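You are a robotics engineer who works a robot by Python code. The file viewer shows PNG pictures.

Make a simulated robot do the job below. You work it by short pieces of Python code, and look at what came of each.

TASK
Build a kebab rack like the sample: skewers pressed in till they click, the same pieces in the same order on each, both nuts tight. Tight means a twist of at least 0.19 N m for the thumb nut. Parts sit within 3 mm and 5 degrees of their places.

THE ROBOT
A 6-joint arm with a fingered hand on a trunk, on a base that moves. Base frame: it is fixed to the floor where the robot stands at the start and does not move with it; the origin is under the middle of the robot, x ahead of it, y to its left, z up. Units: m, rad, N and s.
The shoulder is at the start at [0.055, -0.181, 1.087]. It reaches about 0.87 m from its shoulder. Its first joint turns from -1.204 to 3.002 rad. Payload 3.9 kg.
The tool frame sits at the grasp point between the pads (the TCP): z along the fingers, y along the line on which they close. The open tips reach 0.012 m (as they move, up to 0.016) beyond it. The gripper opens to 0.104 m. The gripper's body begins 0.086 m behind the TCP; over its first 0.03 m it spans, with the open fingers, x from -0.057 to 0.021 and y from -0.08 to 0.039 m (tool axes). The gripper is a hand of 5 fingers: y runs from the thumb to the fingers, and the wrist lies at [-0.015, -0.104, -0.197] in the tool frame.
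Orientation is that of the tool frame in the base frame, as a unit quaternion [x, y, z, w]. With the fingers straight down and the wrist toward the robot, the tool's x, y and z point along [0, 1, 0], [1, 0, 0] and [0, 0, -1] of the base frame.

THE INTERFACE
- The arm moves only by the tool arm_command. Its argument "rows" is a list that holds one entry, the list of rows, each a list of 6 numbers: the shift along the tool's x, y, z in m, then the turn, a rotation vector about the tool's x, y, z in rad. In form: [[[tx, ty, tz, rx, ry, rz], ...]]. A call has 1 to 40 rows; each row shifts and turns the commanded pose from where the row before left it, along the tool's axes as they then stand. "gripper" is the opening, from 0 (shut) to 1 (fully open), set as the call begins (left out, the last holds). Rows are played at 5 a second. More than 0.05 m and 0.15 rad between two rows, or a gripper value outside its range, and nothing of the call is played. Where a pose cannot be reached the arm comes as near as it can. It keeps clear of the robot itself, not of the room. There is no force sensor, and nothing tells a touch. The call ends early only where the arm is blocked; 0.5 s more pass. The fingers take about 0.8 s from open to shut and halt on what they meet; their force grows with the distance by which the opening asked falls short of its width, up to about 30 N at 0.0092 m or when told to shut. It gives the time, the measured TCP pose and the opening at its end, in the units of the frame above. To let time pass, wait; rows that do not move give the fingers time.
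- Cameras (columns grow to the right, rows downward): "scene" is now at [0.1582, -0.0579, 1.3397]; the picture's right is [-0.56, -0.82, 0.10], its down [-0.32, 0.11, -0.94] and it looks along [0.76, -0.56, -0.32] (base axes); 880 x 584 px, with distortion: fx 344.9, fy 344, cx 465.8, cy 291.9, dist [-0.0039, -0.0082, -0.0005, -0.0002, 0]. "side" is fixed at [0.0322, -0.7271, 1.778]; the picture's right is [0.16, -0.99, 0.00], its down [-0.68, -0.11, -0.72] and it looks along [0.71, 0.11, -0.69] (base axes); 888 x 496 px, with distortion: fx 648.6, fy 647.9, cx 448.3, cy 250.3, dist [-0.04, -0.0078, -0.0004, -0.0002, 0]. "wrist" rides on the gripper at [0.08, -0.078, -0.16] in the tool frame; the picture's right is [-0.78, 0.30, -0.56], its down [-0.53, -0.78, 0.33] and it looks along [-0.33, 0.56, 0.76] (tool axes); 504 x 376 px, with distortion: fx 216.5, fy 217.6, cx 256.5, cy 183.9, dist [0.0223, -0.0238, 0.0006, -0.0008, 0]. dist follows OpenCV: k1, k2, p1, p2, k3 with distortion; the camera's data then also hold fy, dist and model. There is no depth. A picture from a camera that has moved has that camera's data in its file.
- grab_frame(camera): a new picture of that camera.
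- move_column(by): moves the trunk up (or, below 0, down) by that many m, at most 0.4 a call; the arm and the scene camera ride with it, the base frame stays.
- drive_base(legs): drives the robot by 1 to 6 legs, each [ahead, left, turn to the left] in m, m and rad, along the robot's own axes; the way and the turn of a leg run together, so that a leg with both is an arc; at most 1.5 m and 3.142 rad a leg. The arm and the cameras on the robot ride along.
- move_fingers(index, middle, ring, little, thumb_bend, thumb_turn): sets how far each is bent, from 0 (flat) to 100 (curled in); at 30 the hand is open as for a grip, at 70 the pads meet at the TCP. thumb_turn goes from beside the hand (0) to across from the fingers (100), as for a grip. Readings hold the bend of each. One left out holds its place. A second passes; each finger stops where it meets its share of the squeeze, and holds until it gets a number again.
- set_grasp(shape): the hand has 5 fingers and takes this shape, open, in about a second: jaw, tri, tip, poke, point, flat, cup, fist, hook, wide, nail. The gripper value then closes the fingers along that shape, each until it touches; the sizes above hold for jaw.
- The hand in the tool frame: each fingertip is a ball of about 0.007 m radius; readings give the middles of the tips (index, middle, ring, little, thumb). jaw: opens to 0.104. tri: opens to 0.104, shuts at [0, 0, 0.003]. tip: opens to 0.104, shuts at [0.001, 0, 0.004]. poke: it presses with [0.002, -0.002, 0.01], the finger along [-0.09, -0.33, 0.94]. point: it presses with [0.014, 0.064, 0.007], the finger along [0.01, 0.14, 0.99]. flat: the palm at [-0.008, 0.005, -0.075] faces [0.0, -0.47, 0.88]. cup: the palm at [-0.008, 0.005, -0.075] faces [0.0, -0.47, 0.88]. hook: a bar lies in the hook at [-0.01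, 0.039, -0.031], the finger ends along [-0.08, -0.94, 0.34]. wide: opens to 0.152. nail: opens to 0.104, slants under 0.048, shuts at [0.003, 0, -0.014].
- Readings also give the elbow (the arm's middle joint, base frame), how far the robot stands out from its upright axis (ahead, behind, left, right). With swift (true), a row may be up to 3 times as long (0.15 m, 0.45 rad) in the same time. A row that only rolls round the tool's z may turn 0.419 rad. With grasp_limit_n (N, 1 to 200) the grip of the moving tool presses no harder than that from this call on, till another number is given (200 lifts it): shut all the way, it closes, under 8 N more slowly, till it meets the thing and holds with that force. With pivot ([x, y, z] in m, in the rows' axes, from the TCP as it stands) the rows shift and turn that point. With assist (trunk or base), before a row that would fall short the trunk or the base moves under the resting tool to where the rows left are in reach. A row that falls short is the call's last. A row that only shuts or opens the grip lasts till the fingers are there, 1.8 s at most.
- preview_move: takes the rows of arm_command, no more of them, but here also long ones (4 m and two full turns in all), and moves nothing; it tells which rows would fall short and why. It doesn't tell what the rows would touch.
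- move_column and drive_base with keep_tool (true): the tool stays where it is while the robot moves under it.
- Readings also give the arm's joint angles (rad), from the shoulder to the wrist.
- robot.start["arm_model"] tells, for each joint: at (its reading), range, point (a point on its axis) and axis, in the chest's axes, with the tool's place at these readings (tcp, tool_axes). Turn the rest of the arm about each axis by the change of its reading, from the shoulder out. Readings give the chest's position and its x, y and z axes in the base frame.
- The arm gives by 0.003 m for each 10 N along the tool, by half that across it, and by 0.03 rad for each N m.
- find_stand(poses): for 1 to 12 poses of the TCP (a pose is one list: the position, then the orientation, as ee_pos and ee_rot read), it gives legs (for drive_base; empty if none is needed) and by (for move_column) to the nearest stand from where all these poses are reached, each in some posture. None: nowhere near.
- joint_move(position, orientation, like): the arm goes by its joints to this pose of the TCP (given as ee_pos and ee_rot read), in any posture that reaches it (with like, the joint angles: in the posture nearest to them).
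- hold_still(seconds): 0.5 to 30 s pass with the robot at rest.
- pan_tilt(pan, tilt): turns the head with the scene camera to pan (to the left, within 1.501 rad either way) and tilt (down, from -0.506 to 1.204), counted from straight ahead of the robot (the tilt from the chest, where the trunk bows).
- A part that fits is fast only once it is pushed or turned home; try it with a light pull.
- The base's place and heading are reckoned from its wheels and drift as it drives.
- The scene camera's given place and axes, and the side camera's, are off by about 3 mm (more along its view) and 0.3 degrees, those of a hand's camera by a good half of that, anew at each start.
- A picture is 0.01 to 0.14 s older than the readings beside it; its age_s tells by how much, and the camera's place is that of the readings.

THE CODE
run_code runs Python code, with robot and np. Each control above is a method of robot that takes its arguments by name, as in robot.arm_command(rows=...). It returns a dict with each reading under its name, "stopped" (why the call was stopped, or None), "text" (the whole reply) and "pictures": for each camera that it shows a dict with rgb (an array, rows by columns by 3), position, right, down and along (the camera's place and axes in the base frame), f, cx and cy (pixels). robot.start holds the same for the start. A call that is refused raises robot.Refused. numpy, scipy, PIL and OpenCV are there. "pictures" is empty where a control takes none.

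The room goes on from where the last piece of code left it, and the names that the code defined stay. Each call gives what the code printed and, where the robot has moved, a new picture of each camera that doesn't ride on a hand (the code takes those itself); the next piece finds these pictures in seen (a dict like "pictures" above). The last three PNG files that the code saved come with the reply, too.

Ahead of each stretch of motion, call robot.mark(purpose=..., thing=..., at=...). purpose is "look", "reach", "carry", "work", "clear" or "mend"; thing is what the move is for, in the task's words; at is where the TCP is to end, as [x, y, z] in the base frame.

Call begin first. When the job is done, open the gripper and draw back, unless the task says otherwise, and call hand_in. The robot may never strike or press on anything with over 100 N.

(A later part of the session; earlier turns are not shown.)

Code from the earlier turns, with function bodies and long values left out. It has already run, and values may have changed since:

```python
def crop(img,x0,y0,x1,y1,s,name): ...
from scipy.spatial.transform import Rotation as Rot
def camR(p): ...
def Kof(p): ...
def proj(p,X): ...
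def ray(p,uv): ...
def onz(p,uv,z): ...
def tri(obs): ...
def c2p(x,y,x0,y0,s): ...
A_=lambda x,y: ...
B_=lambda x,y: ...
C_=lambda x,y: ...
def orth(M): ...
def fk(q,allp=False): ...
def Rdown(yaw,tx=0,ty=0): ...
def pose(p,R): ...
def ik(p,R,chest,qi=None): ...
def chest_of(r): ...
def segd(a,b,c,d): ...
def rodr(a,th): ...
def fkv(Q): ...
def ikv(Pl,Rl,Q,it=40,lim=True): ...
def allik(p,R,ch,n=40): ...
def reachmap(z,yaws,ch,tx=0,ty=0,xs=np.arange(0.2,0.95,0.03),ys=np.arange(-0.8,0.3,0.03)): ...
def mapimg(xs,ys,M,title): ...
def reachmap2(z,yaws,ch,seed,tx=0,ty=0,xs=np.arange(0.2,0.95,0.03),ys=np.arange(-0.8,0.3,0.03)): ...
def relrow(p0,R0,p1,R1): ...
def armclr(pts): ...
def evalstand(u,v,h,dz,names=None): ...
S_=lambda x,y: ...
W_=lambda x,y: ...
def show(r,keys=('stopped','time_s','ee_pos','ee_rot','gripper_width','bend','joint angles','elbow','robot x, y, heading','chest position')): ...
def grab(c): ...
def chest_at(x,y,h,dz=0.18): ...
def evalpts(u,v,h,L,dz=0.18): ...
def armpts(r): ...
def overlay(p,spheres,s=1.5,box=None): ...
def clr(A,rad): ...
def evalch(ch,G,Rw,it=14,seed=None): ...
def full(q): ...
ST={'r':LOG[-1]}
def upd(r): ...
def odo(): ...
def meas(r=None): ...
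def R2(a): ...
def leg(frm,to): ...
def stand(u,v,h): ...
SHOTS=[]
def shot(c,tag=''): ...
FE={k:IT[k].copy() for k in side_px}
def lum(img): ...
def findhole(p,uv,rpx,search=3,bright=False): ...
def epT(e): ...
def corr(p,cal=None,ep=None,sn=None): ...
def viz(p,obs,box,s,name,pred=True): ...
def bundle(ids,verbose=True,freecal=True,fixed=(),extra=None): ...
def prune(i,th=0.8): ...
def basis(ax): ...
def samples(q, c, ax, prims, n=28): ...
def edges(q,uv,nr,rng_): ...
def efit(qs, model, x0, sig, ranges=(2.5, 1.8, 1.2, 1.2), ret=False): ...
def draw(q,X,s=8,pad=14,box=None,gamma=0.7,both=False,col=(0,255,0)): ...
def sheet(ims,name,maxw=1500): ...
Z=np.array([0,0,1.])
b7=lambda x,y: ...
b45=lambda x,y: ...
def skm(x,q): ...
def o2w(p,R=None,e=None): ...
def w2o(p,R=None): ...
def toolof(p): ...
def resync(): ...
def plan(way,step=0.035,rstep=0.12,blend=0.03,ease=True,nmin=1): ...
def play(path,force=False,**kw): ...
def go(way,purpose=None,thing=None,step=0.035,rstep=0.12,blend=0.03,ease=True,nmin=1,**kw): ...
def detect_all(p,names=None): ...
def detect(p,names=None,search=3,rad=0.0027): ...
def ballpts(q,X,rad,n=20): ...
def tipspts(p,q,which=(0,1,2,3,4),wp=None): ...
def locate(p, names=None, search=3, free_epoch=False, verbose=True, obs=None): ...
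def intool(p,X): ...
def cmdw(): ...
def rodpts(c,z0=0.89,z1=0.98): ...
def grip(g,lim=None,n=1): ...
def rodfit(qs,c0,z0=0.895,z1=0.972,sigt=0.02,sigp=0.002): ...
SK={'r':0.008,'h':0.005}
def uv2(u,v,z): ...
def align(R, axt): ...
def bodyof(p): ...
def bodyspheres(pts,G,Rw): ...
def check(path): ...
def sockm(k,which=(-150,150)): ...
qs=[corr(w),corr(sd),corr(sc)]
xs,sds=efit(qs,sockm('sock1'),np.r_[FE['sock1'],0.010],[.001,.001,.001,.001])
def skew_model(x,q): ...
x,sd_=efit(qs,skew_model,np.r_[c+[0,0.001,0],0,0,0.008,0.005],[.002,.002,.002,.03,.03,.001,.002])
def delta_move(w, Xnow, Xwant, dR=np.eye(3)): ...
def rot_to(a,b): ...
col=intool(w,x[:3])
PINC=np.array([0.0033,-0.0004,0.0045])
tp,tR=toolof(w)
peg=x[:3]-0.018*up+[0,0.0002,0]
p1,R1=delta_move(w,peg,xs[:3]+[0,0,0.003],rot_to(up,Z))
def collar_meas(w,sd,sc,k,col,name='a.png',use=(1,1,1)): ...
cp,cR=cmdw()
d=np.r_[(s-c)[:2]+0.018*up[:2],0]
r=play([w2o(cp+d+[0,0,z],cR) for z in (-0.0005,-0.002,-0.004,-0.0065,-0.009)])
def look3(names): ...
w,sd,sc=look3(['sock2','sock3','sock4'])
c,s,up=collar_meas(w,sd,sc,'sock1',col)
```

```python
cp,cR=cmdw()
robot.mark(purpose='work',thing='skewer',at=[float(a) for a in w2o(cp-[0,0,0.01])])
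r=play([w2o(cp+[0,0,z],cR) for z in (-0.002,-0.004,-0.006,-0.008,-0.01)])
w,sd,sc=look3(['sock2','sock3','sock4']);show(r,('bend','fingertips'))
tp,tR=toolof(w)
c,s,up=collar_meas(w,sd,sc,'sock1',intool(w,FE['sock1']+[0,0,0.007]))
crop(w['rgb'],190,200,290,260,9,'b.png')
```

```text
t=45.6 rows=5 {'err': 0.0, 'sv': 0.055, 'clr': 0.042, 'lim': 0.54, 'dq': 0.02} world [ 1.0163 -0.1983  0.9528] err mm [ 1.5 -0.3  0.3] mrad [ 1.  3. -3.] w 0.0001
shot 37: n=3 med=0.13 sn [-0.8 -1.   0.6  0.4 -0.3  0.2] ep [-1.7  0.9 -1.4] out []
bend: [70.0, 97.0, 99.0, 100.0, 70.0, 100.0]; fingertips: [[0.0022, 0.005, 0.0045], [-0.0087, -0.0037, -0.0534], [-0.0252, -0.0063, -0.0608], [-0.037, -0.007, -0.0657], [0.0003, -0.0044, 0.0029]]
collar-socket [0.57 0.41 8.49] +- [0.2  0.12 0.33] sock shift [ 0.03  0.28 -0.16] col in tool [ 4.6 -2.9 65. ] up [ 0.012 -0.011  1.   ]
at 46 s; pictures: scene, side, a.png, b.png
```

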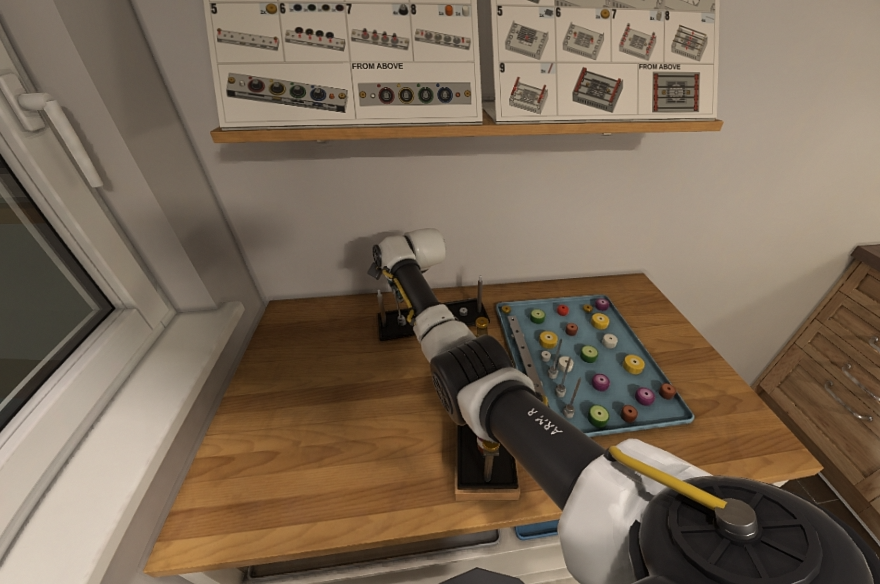

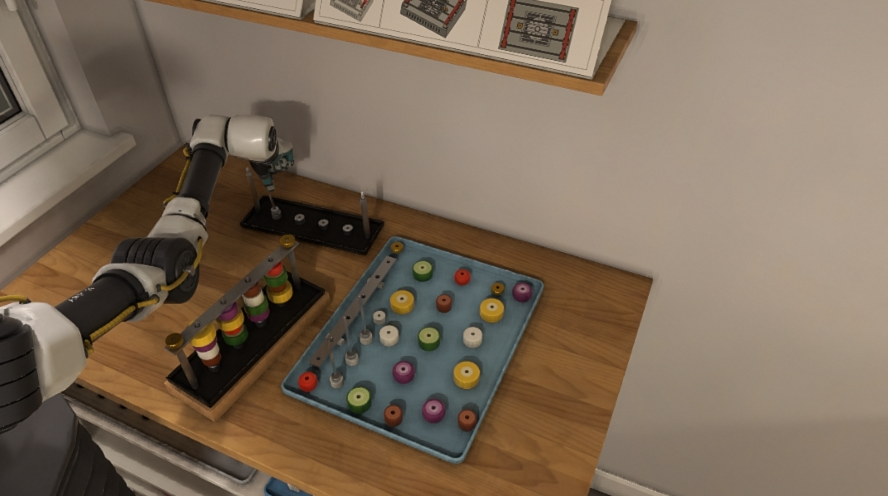

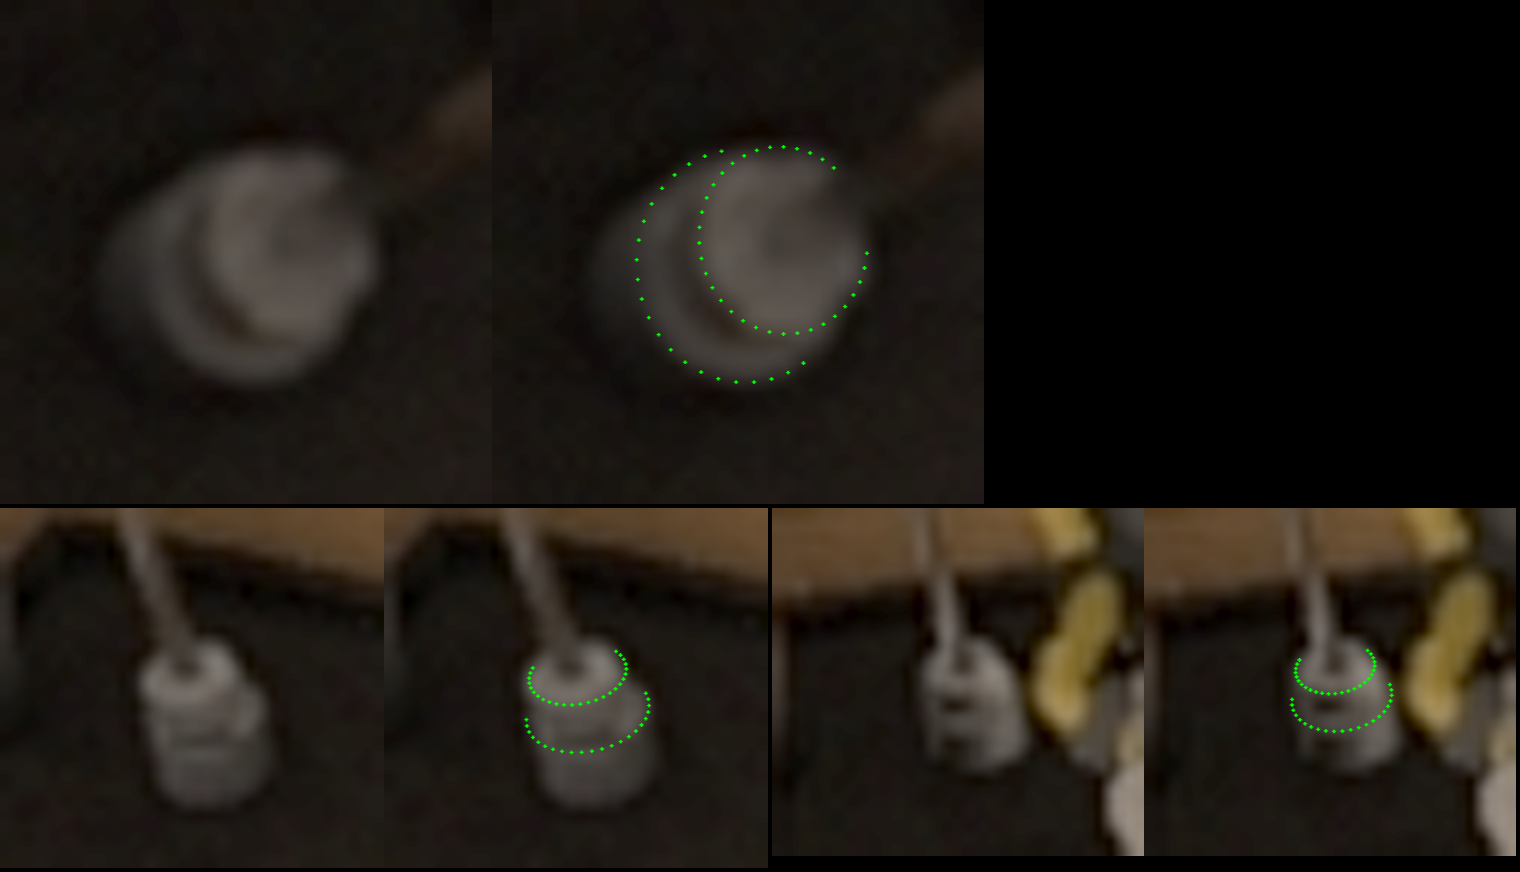

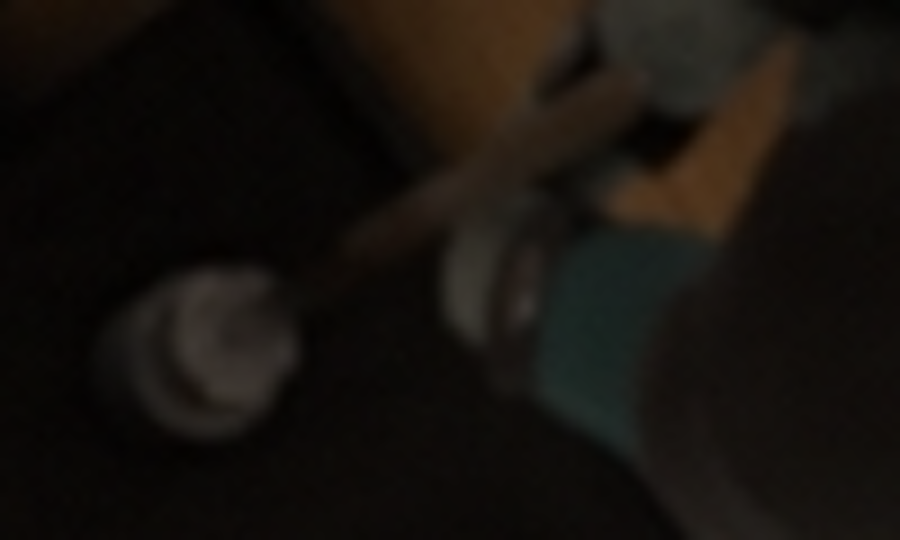

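```python
robot.mark(purpose='mend',thing='skewer',at=[float(a) for a in ST['cmd'][0]])
grip(0.22)
w,sd,sc=look3(['sock2','sock3','sock4'])
def rodfit2(qs,base,z0,z1,sigt=0.04,sigp=0.0003,x0=(0,0)):
    def m(x,q):
        ax=np.array([x[2],x[3],1.]);zz=z1 if q['cam']=='wrist' else min(z1,ZV)
        return samples(q,np.array([x[0],x[1],base[2]]),ax,[('s',z0-base[2],zz-base[2],0.002,18)])
    x,sd_=efit(qs,m,[base[0],base[1],x0[0],x0[1]],[sigp,sigp,sigt,sigt],ranges=(3,2.2,1.5,1.2));return x,sd_,m
ZV=0.935
qs=[corr(p) for p in (w,sd,sc)]
x,sd_,m=rodfit2(qs,FE['sock1']-[0,0,0.005],0.898,0.975);print(x,sd_*1e3)
top=lambda z:np.r_[x[:2]+x[2:]*(z-FE['sock1'][2]+0.005),z]
print('rod in tool',intool(w,top(0.949))*1e3)
sheet([draw(q,np.vstack([m(x,q)[0],[top(0.983)],tipspts(w,q,(0,4))]),8,8,both=True,gamma=0.55) for q in qs],'a.png',1600)
```

```text
t 46.7 w 0.0215 [61.0, 93.0, 95.0, 96.0, 62.0, 100.0] [[0.0002, 0.0177, 0.0039], [-0.0083, -0.0039, -0.0467], [-0.0252, -0.0074, -0.0559], [-0.036, -0.0082, -0.0617], [-0.0001, -0.0188, 0.0029]]
shot 40: n=3 med=0.13 sn [-0.4 -0.8 -0.4  0.3 -0.3  0.2] ep [-1.7  0.9 -1.4] out []
[ 1.0154 -0.1952  0.0092 -0.0077] [0.276  0.2334 8.6067 5.7812]
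rod in tool [ 2.8049 -0.0266  3.534 ]
at 47 s; pictures: scene, side, a.png
```

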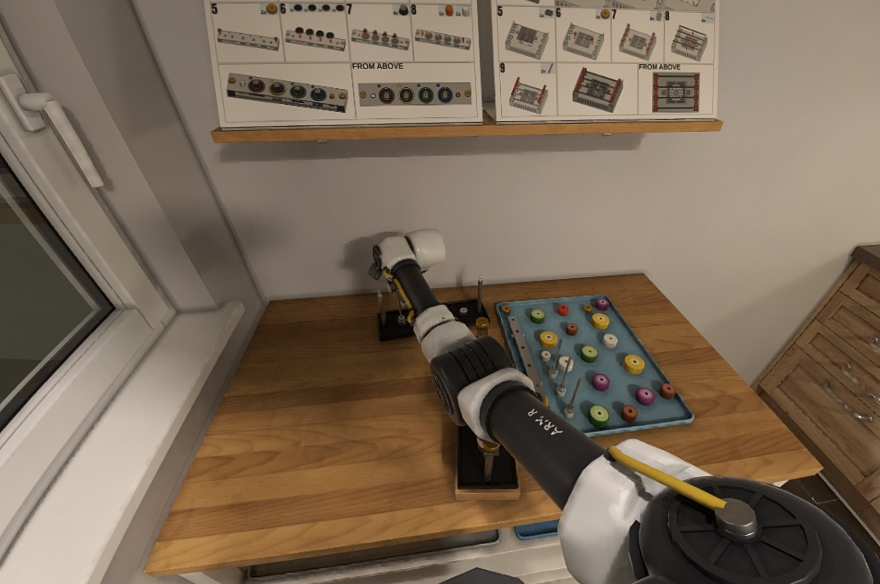

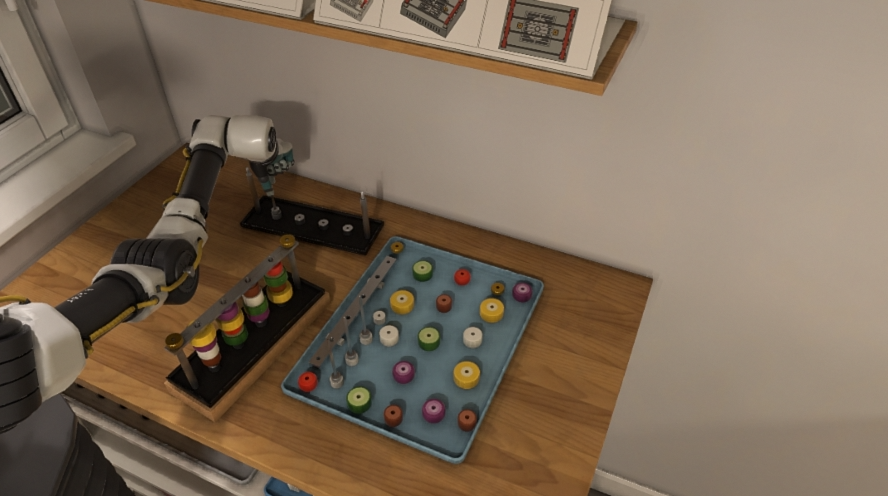

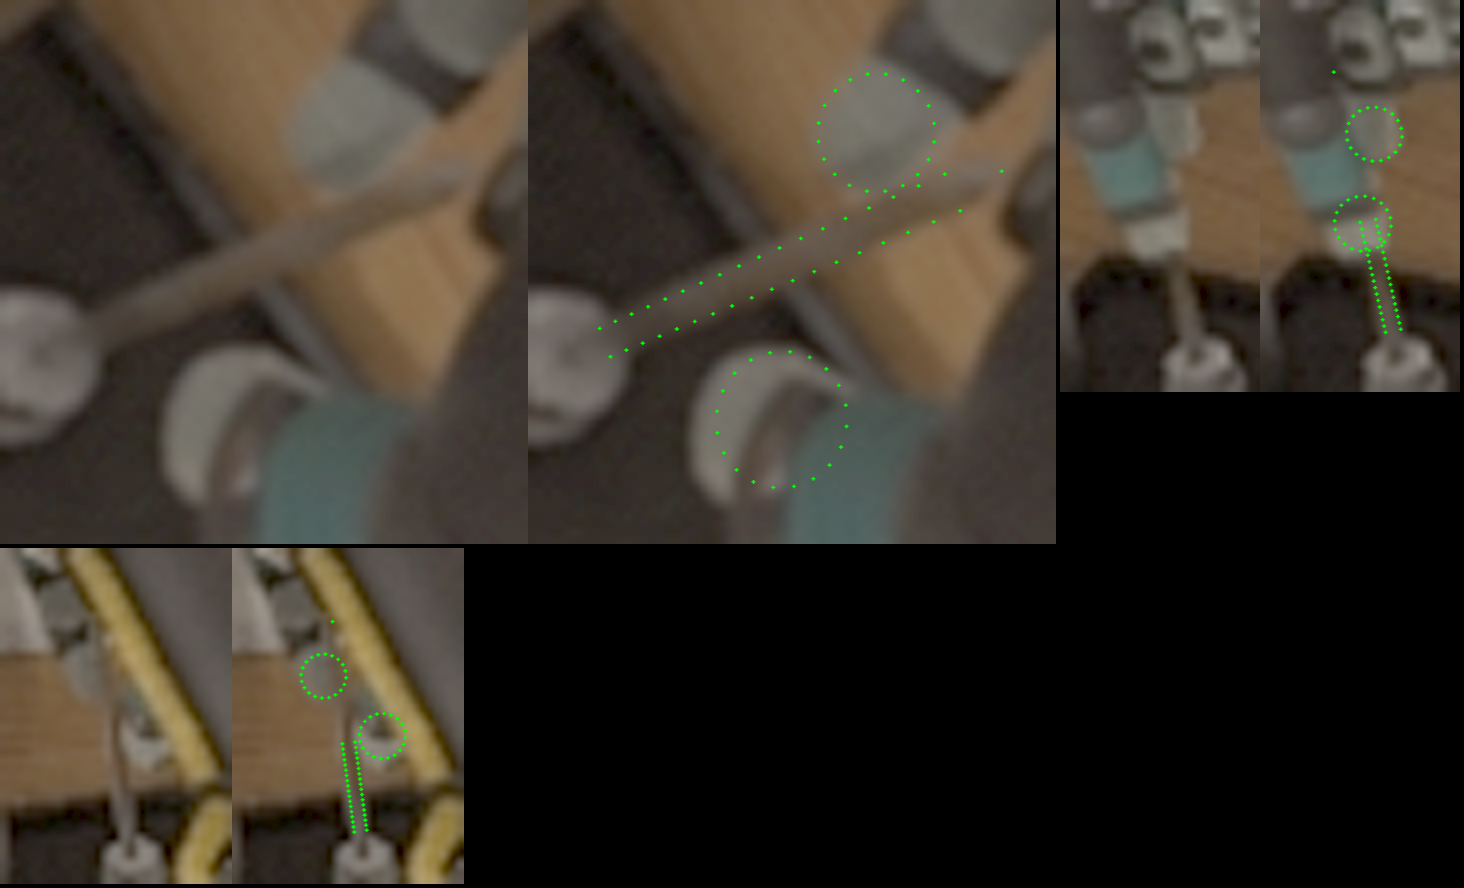

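```python
cp,cR=cmdw()
r=go([(cp+cR@np.array([0.0023,0,0]),cR)],'mend','skewer',nmin=2)
grip(0,5)
grip(0,9)
w,sd,sc=look3(['sock2','sock3','sock4']);qs=[corr(p) for p in (w,sd,sc)]
print('rod in tool',intool(w,top(0.949))*1e3)
sheet([draw(q,np.vstack([m(x,q)[0],[top(0.983)],tipspts(w,q,(0,4))]),8,8,both=True,gamma=0.55) for q in qs],'a.png',1600)
```

```text
t=47.7 rows=2 {'err': 0.0, 'sv': 0.056, 'clr': 0.041, 'lim': 0.54, 'dq': 0.02} world [ 1.0158 -0.1955  0.9505] err mm [ 1.6  0.3 -2. ] mrad [ 1.  3. -3.] w 0.0215
t 49.2 w 0.0 [67.0, 96.0, 98.0, 99.0, 70.0, 100.0] [[0.001, 0.008, 0.0037], [-0.008, -0.0034, -0.0519], [-0.0248, -0.0074, -0.0589], [-0.0359, -0.0082, -0.0647], [-0.0011, -0.0069, 0.0028]]
t 49.9 w 0.0 [68.0, 100.0, 100.0, 100.0, 70.0, 100.0] [[0.001, 0.008, 0.0037], [-0.0083, -0.0036, -0.0585], [-0.0256, -0.0061, -0.064], [-0.036, -0.0065, -0.0685], [-0.0011, -0.006, 0.0024]]
shot 43: n=3 med=0.14 sn [-0.7 -0.6 -0.1  0.2 -0.4  0.1] ep [-1.7  0.9 -1.4] out []
rod in tool [-0.0171 -0.2798  3.6574]
at 50 s; pictures: scene, side, a.png
```

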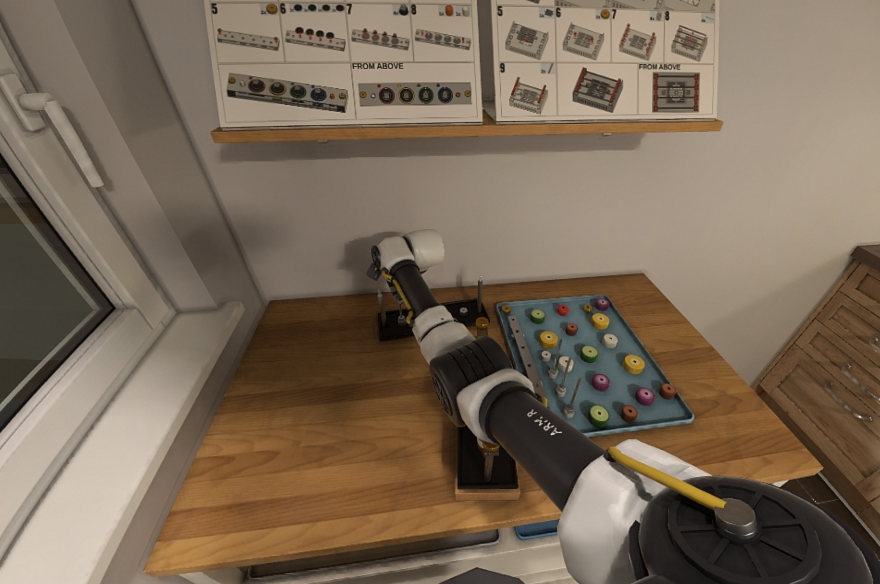

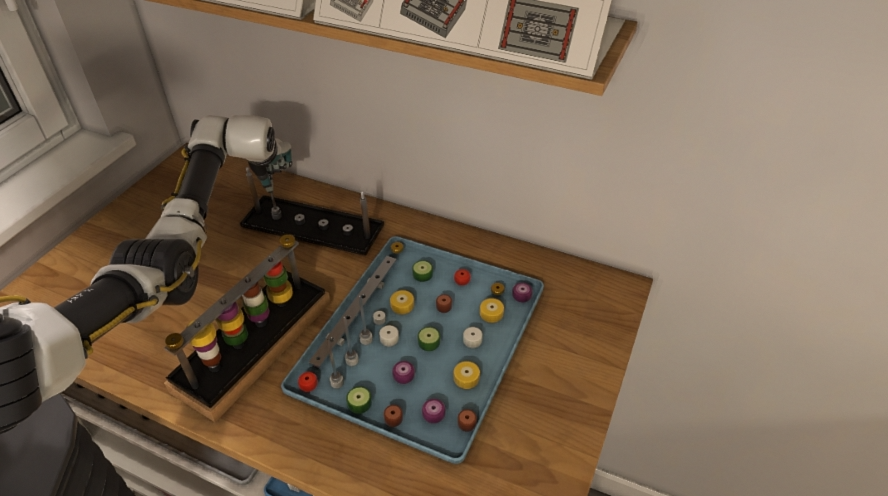

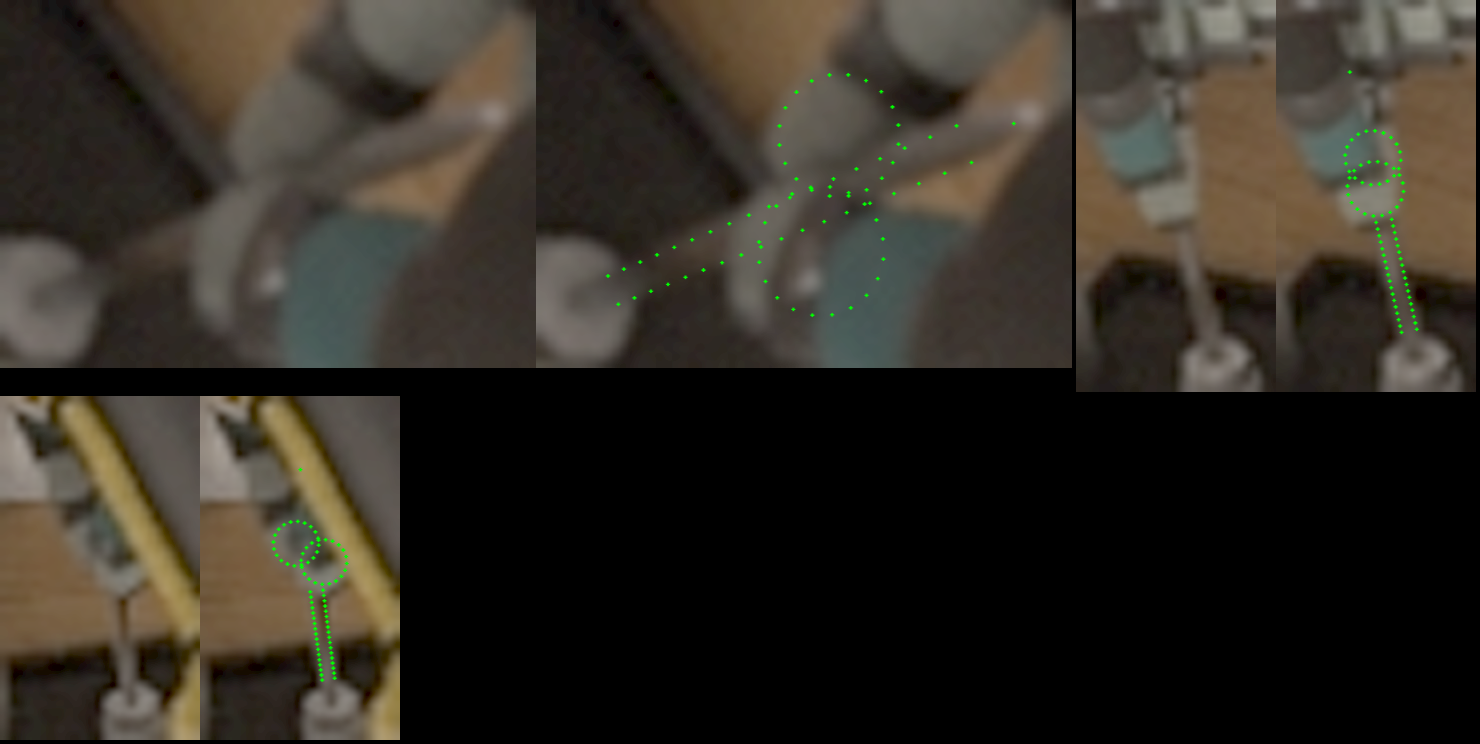

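```python
cp,cR=cmdw()
robot.mark(purpose='work',thing='skewer',at=[float(a) for a in w2o(cp-[0,0,0.008])])
wb=w
r=play([w2o(cp+[0,0,z],cR) for z in (-0.002,-0.004,-0.006,-0.008)])
w,sd,sc=look3(['sock2','sock3','sock4']);show(r,('bend','fingertips'))
print('dz',(toolof(w)[0]-toolof(wb)[0])*1e3)
c,s,up=collar_meas(w,sd,sc,'sock1',intool(w,FE['sock1']+[0,0,0.007]))
def wcrop(p,box=(190,200,290,260),s=8): return draw(corr(p),[[0,0,0]],s,box=box,gamma=0.55)
sheet([wcrop(wb),wcrop(w)],'b.png',1700)
```

```text
t=51.2 rows=4 {'err': 0.0, 'sv': 0.054, 'clr': 0.04, 'lim': 0.53, 'dq': 0.02} world [ 1.0148 -0.1967  0.9476] err mm [ 0.6 -0.9  3.1] mrad [ 1.  1. -3.] w 0.0
shot 46: n=3 med=0.06 sn [-1.3 -1.9  0.7  0.7 -0.3  0.5] ep [-1.7  0.9 -1.4] out []
bend: [69.0, 100.0, 100.0, 100.0, 70.0, 100.0]; fingertips: [[0.0022, 0.0071, 0.0039], [-0.0081, -0.0021, -0.0586], [-0.0249, -0.0035, -0.0648], [-0.0373, -0.0054, -0.0706], [0.0015, -0.0067, 0.0032]]
dz [ 0.7745  0.1154 -4.0748]
collar-socket [ 0.52 -0.    8.22] +- [0.22 0.12 0.29] sock shift [-0.3  -0.03 -0.46] col in tool [ 0.9 -4.  61.3] up [0.007 0.043 0.999]
at 51 s; pictures: scene, side, a.png, b.png
```

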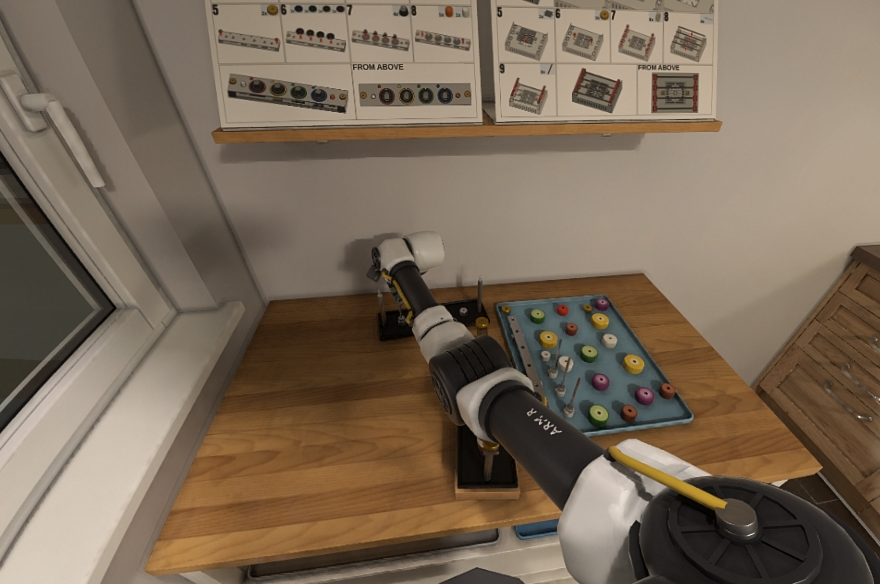

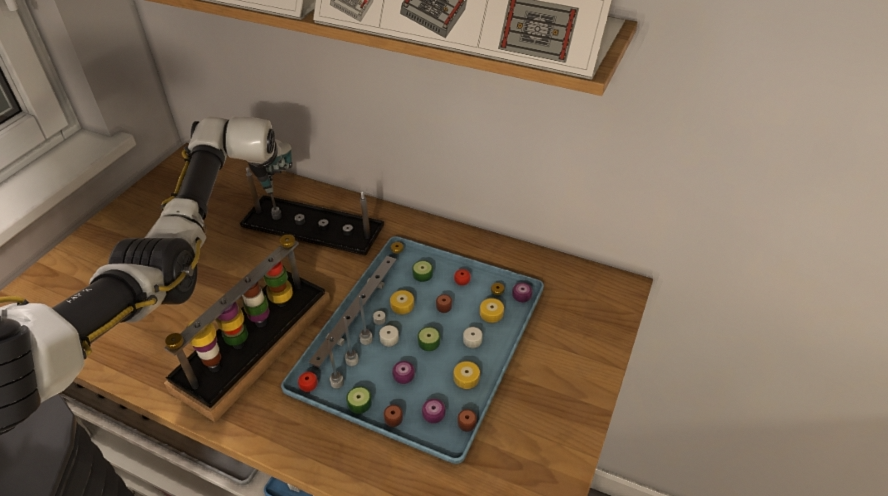

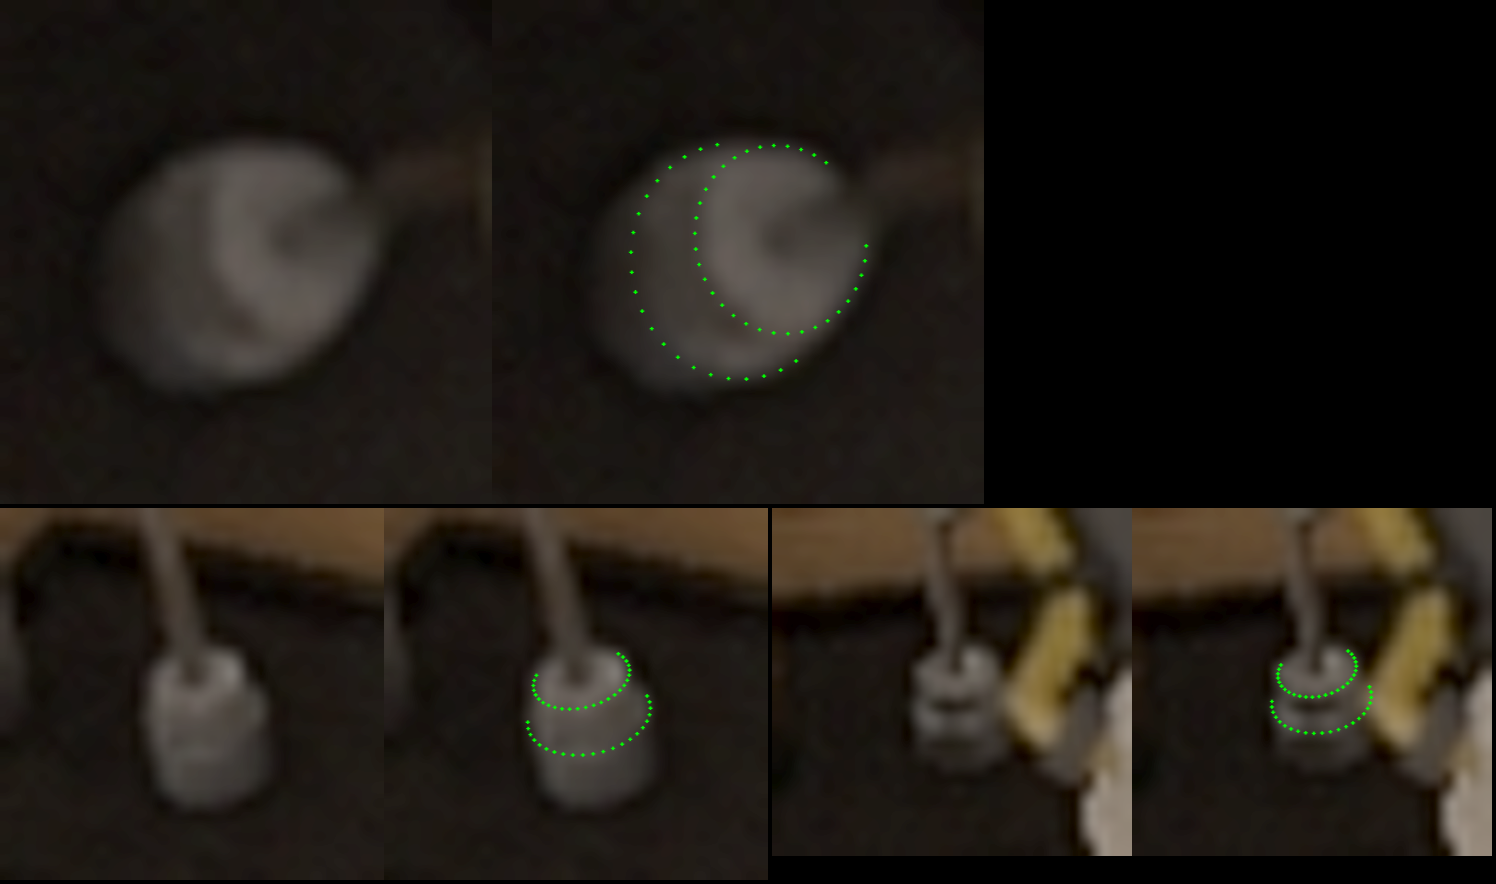

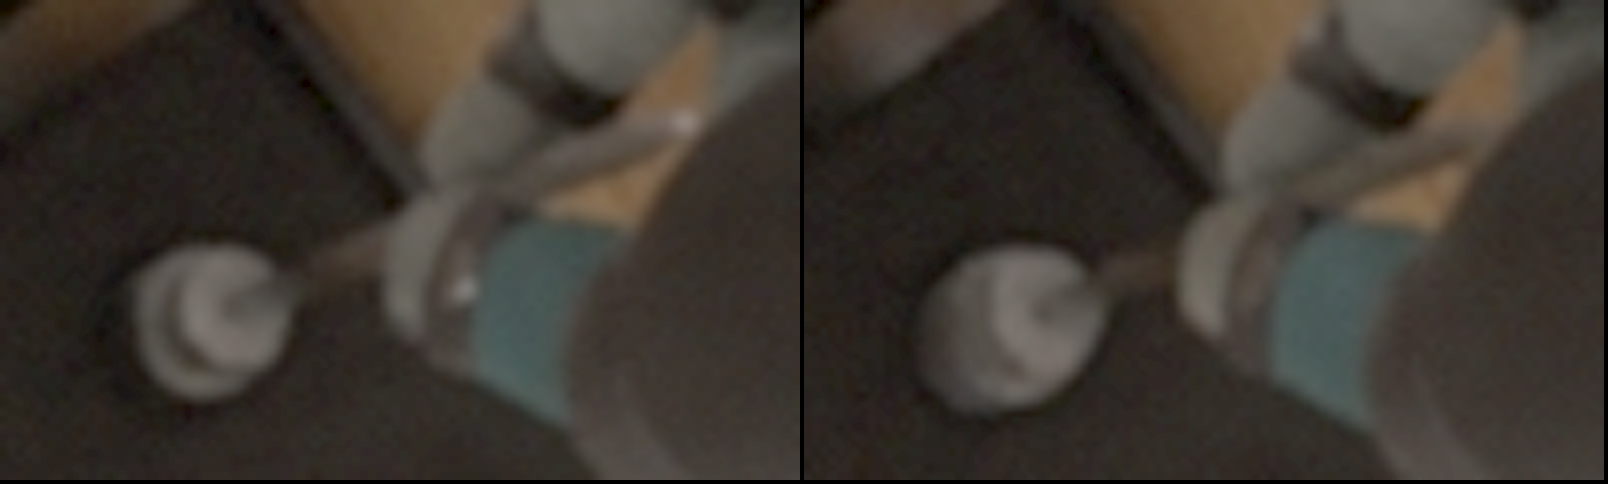

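```python
# holder hole and the collars in their holders
h4=[(corr(SHOTS[25]),findhole(SHOTS[25],c2p(113,323,185,195,7),2)[0]),(corr(SHOTS[26]),findhole(SHOTS[26],c2p(219,1037-494,355,255,9),1.5)[0])]
X,e=tri(h4);print('cup4 hole',X,e);FE['cup4']=X
def cupm(x,q):
    a=samples(q,x[:3],Z,[('c',0,0.0085,(-140,140))],n=40);b=samples(q,np.r_[x[:2],x[3]],Z,[('c',0,0.0108,(-100,100)),],n=40);c=samples(q,np.r_[x[:2],x[4]],Z,[('c',0,0.0108,(-80,80)),],n=40)
    return np.vstack([a[0],b[0],c[0]]),np.vstack([a[1],b[1],c[1]])
qq=[corr(SHOTS[i]) for i in (9,11,21,25,26,47)];ims=[]
x3,s3=efit(qq,cupm,[0.7192,-0.4673,0.889,0.883,0.867],[.001,.001,.002,.002,.002],ranges=(1.5,1.2,1));print(x3,s3*1e3)
ims=[draw(q,cupm(x3,q)[0],12,6,both=True) for q in (qq[1],qq[5])]
ims+=[draw(corr(SHOTS[0]),[[0,0,0]],12,box=(195,330,275,385),gamma=0.5),draw(corr(sd),[[0,0,0]],14,box=(262,195,310,228),gamma=0.5)]
sheet(ims,'a.png',1700)
```

```text
cup4 hole [ 0.7678 -0.4799  0.8793] [array([ 0.04, -0.09]), array([-0.06,  0.03])]
[ 0.7196 -0.4665  0.8863  0.8829  0.8664] [0.0555 0.064  0.1857 0.2867 0.1964]
at 51 s; pictures: a.png
```

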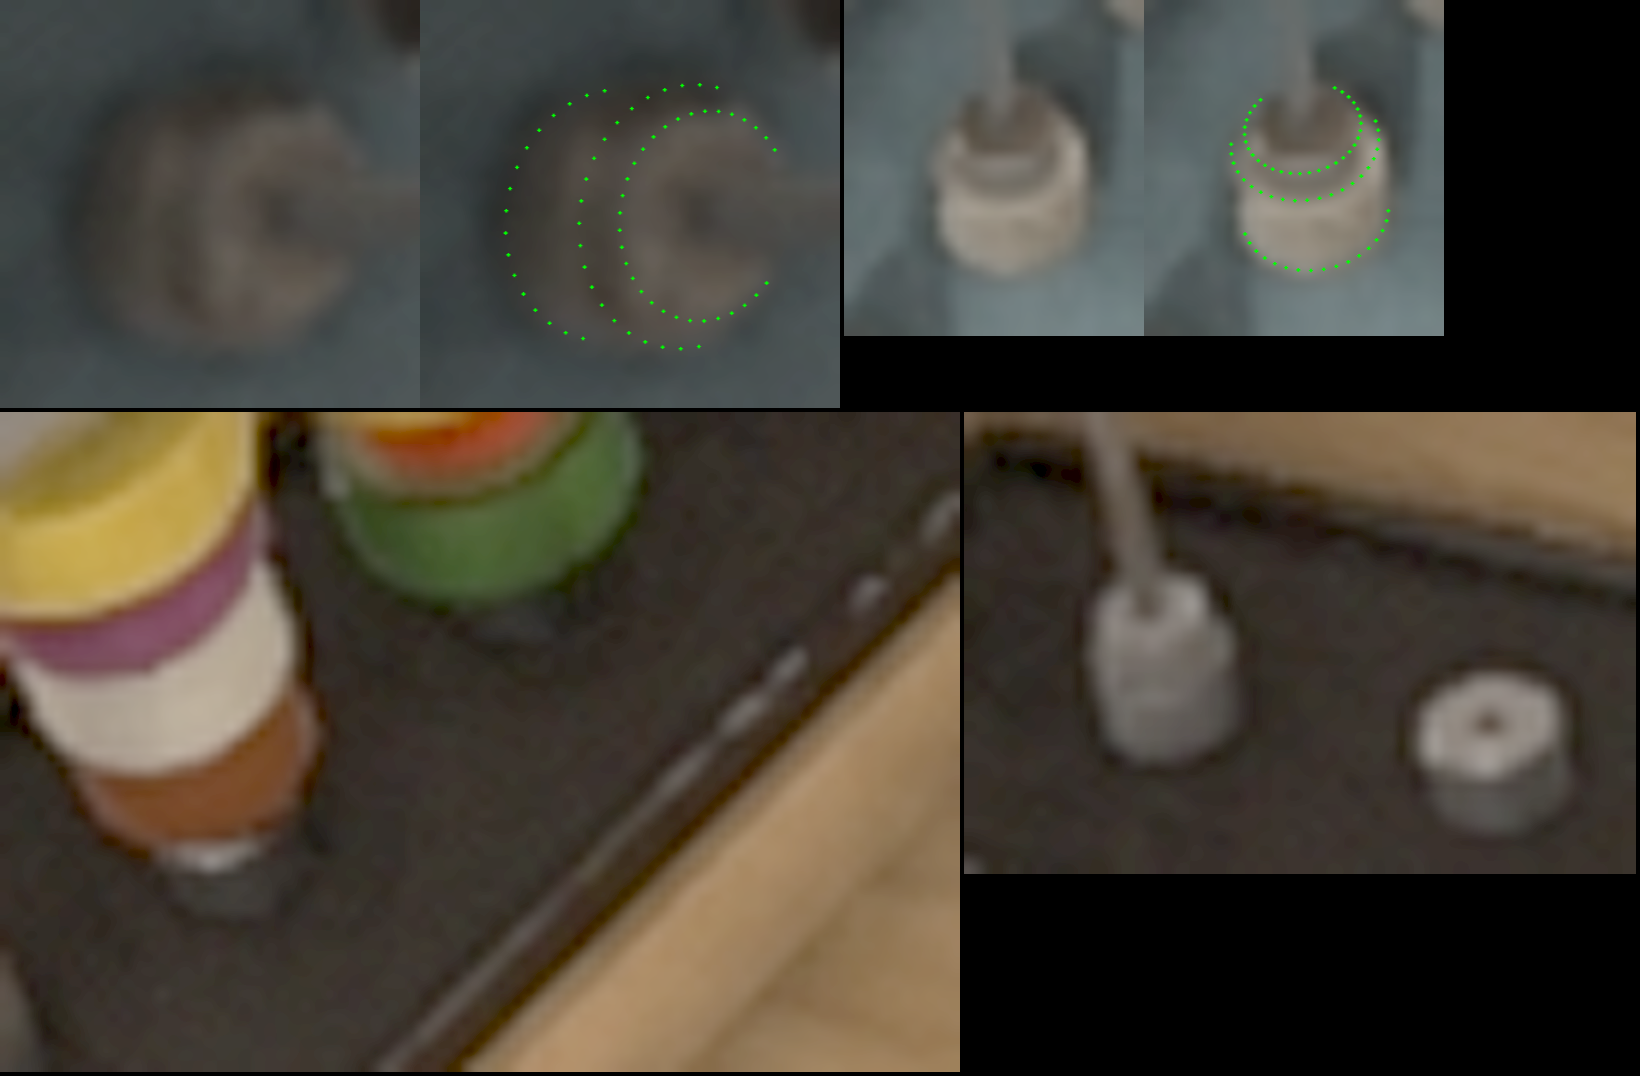

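```python
cp,cR=cmdw()
robot.mark(purpose='work',thing='skewer',at=[float(a) for a in w2o(cp-[0,0,0.004])])
wc=w;sdc=sd
r=play([w2o(cp+[0,0,z],cR) for z in (-0.002,-0.004)])
w,sd,sc=look3(['sock2','sock3','sock4']);show(r,('bend','fingertips'))
print('dz',(toolof(w)[0]-toolof(wb)[0])*1e3)
c,s,up=collar_meas(w,sd,sc,'sock1',intool(w,FE['sock1']+[0,0,0.007]))
sheet([wcrop(wc),wcrop(w)]+[draw(corr(p),[[0,0,0]],14,box=(262,195,290,228),gamma=0.5) for p in (SHOTS[38],SHOTS[41],SHOTS[44],sdc,sd)],'b.png',1700)
```

```text
t=51.9 rows=2 {'err': 0.0, 'sv': 0.052, 'clr': 0.042, 'lim': 0.53, 'dq': 0.03} world [ 1.0155 -0.1934  0.9454] err mm [1.3 2.4 4.9] mrad [ 3. -4. -1.] w 0.0
shot 49: n=3 med=0.20 sn [-0.1 -1.2  0.   0.5 -0.3  0.1] ep [-1.7  0.9 -1.4] out []
bend: [70.0, 100.0, 100.0, 100.0, 70.0, 100.0]; fingertips: [[0.002, 0.0057, 0.0042], [-0.0077, -0.0021, -0.0582], [-0.0249, -0.0035, -0.0648], [-0.0373, -0.0054, -0.0706], [0.0015, -0.0067, 0.0032]]
dz [ 0.0408  1.4536 -6.0195]
collar-socket [ 0.06 -0.01  8.18] +- [0.21 0.11 0.27] sock shift [-0.05  0.02 -0.46] col in tool [-0.6 -3.9 59.4] up [-0.006  0.069  0.998]
at 52 s; pictures: scene, side, a.png, b.png
```

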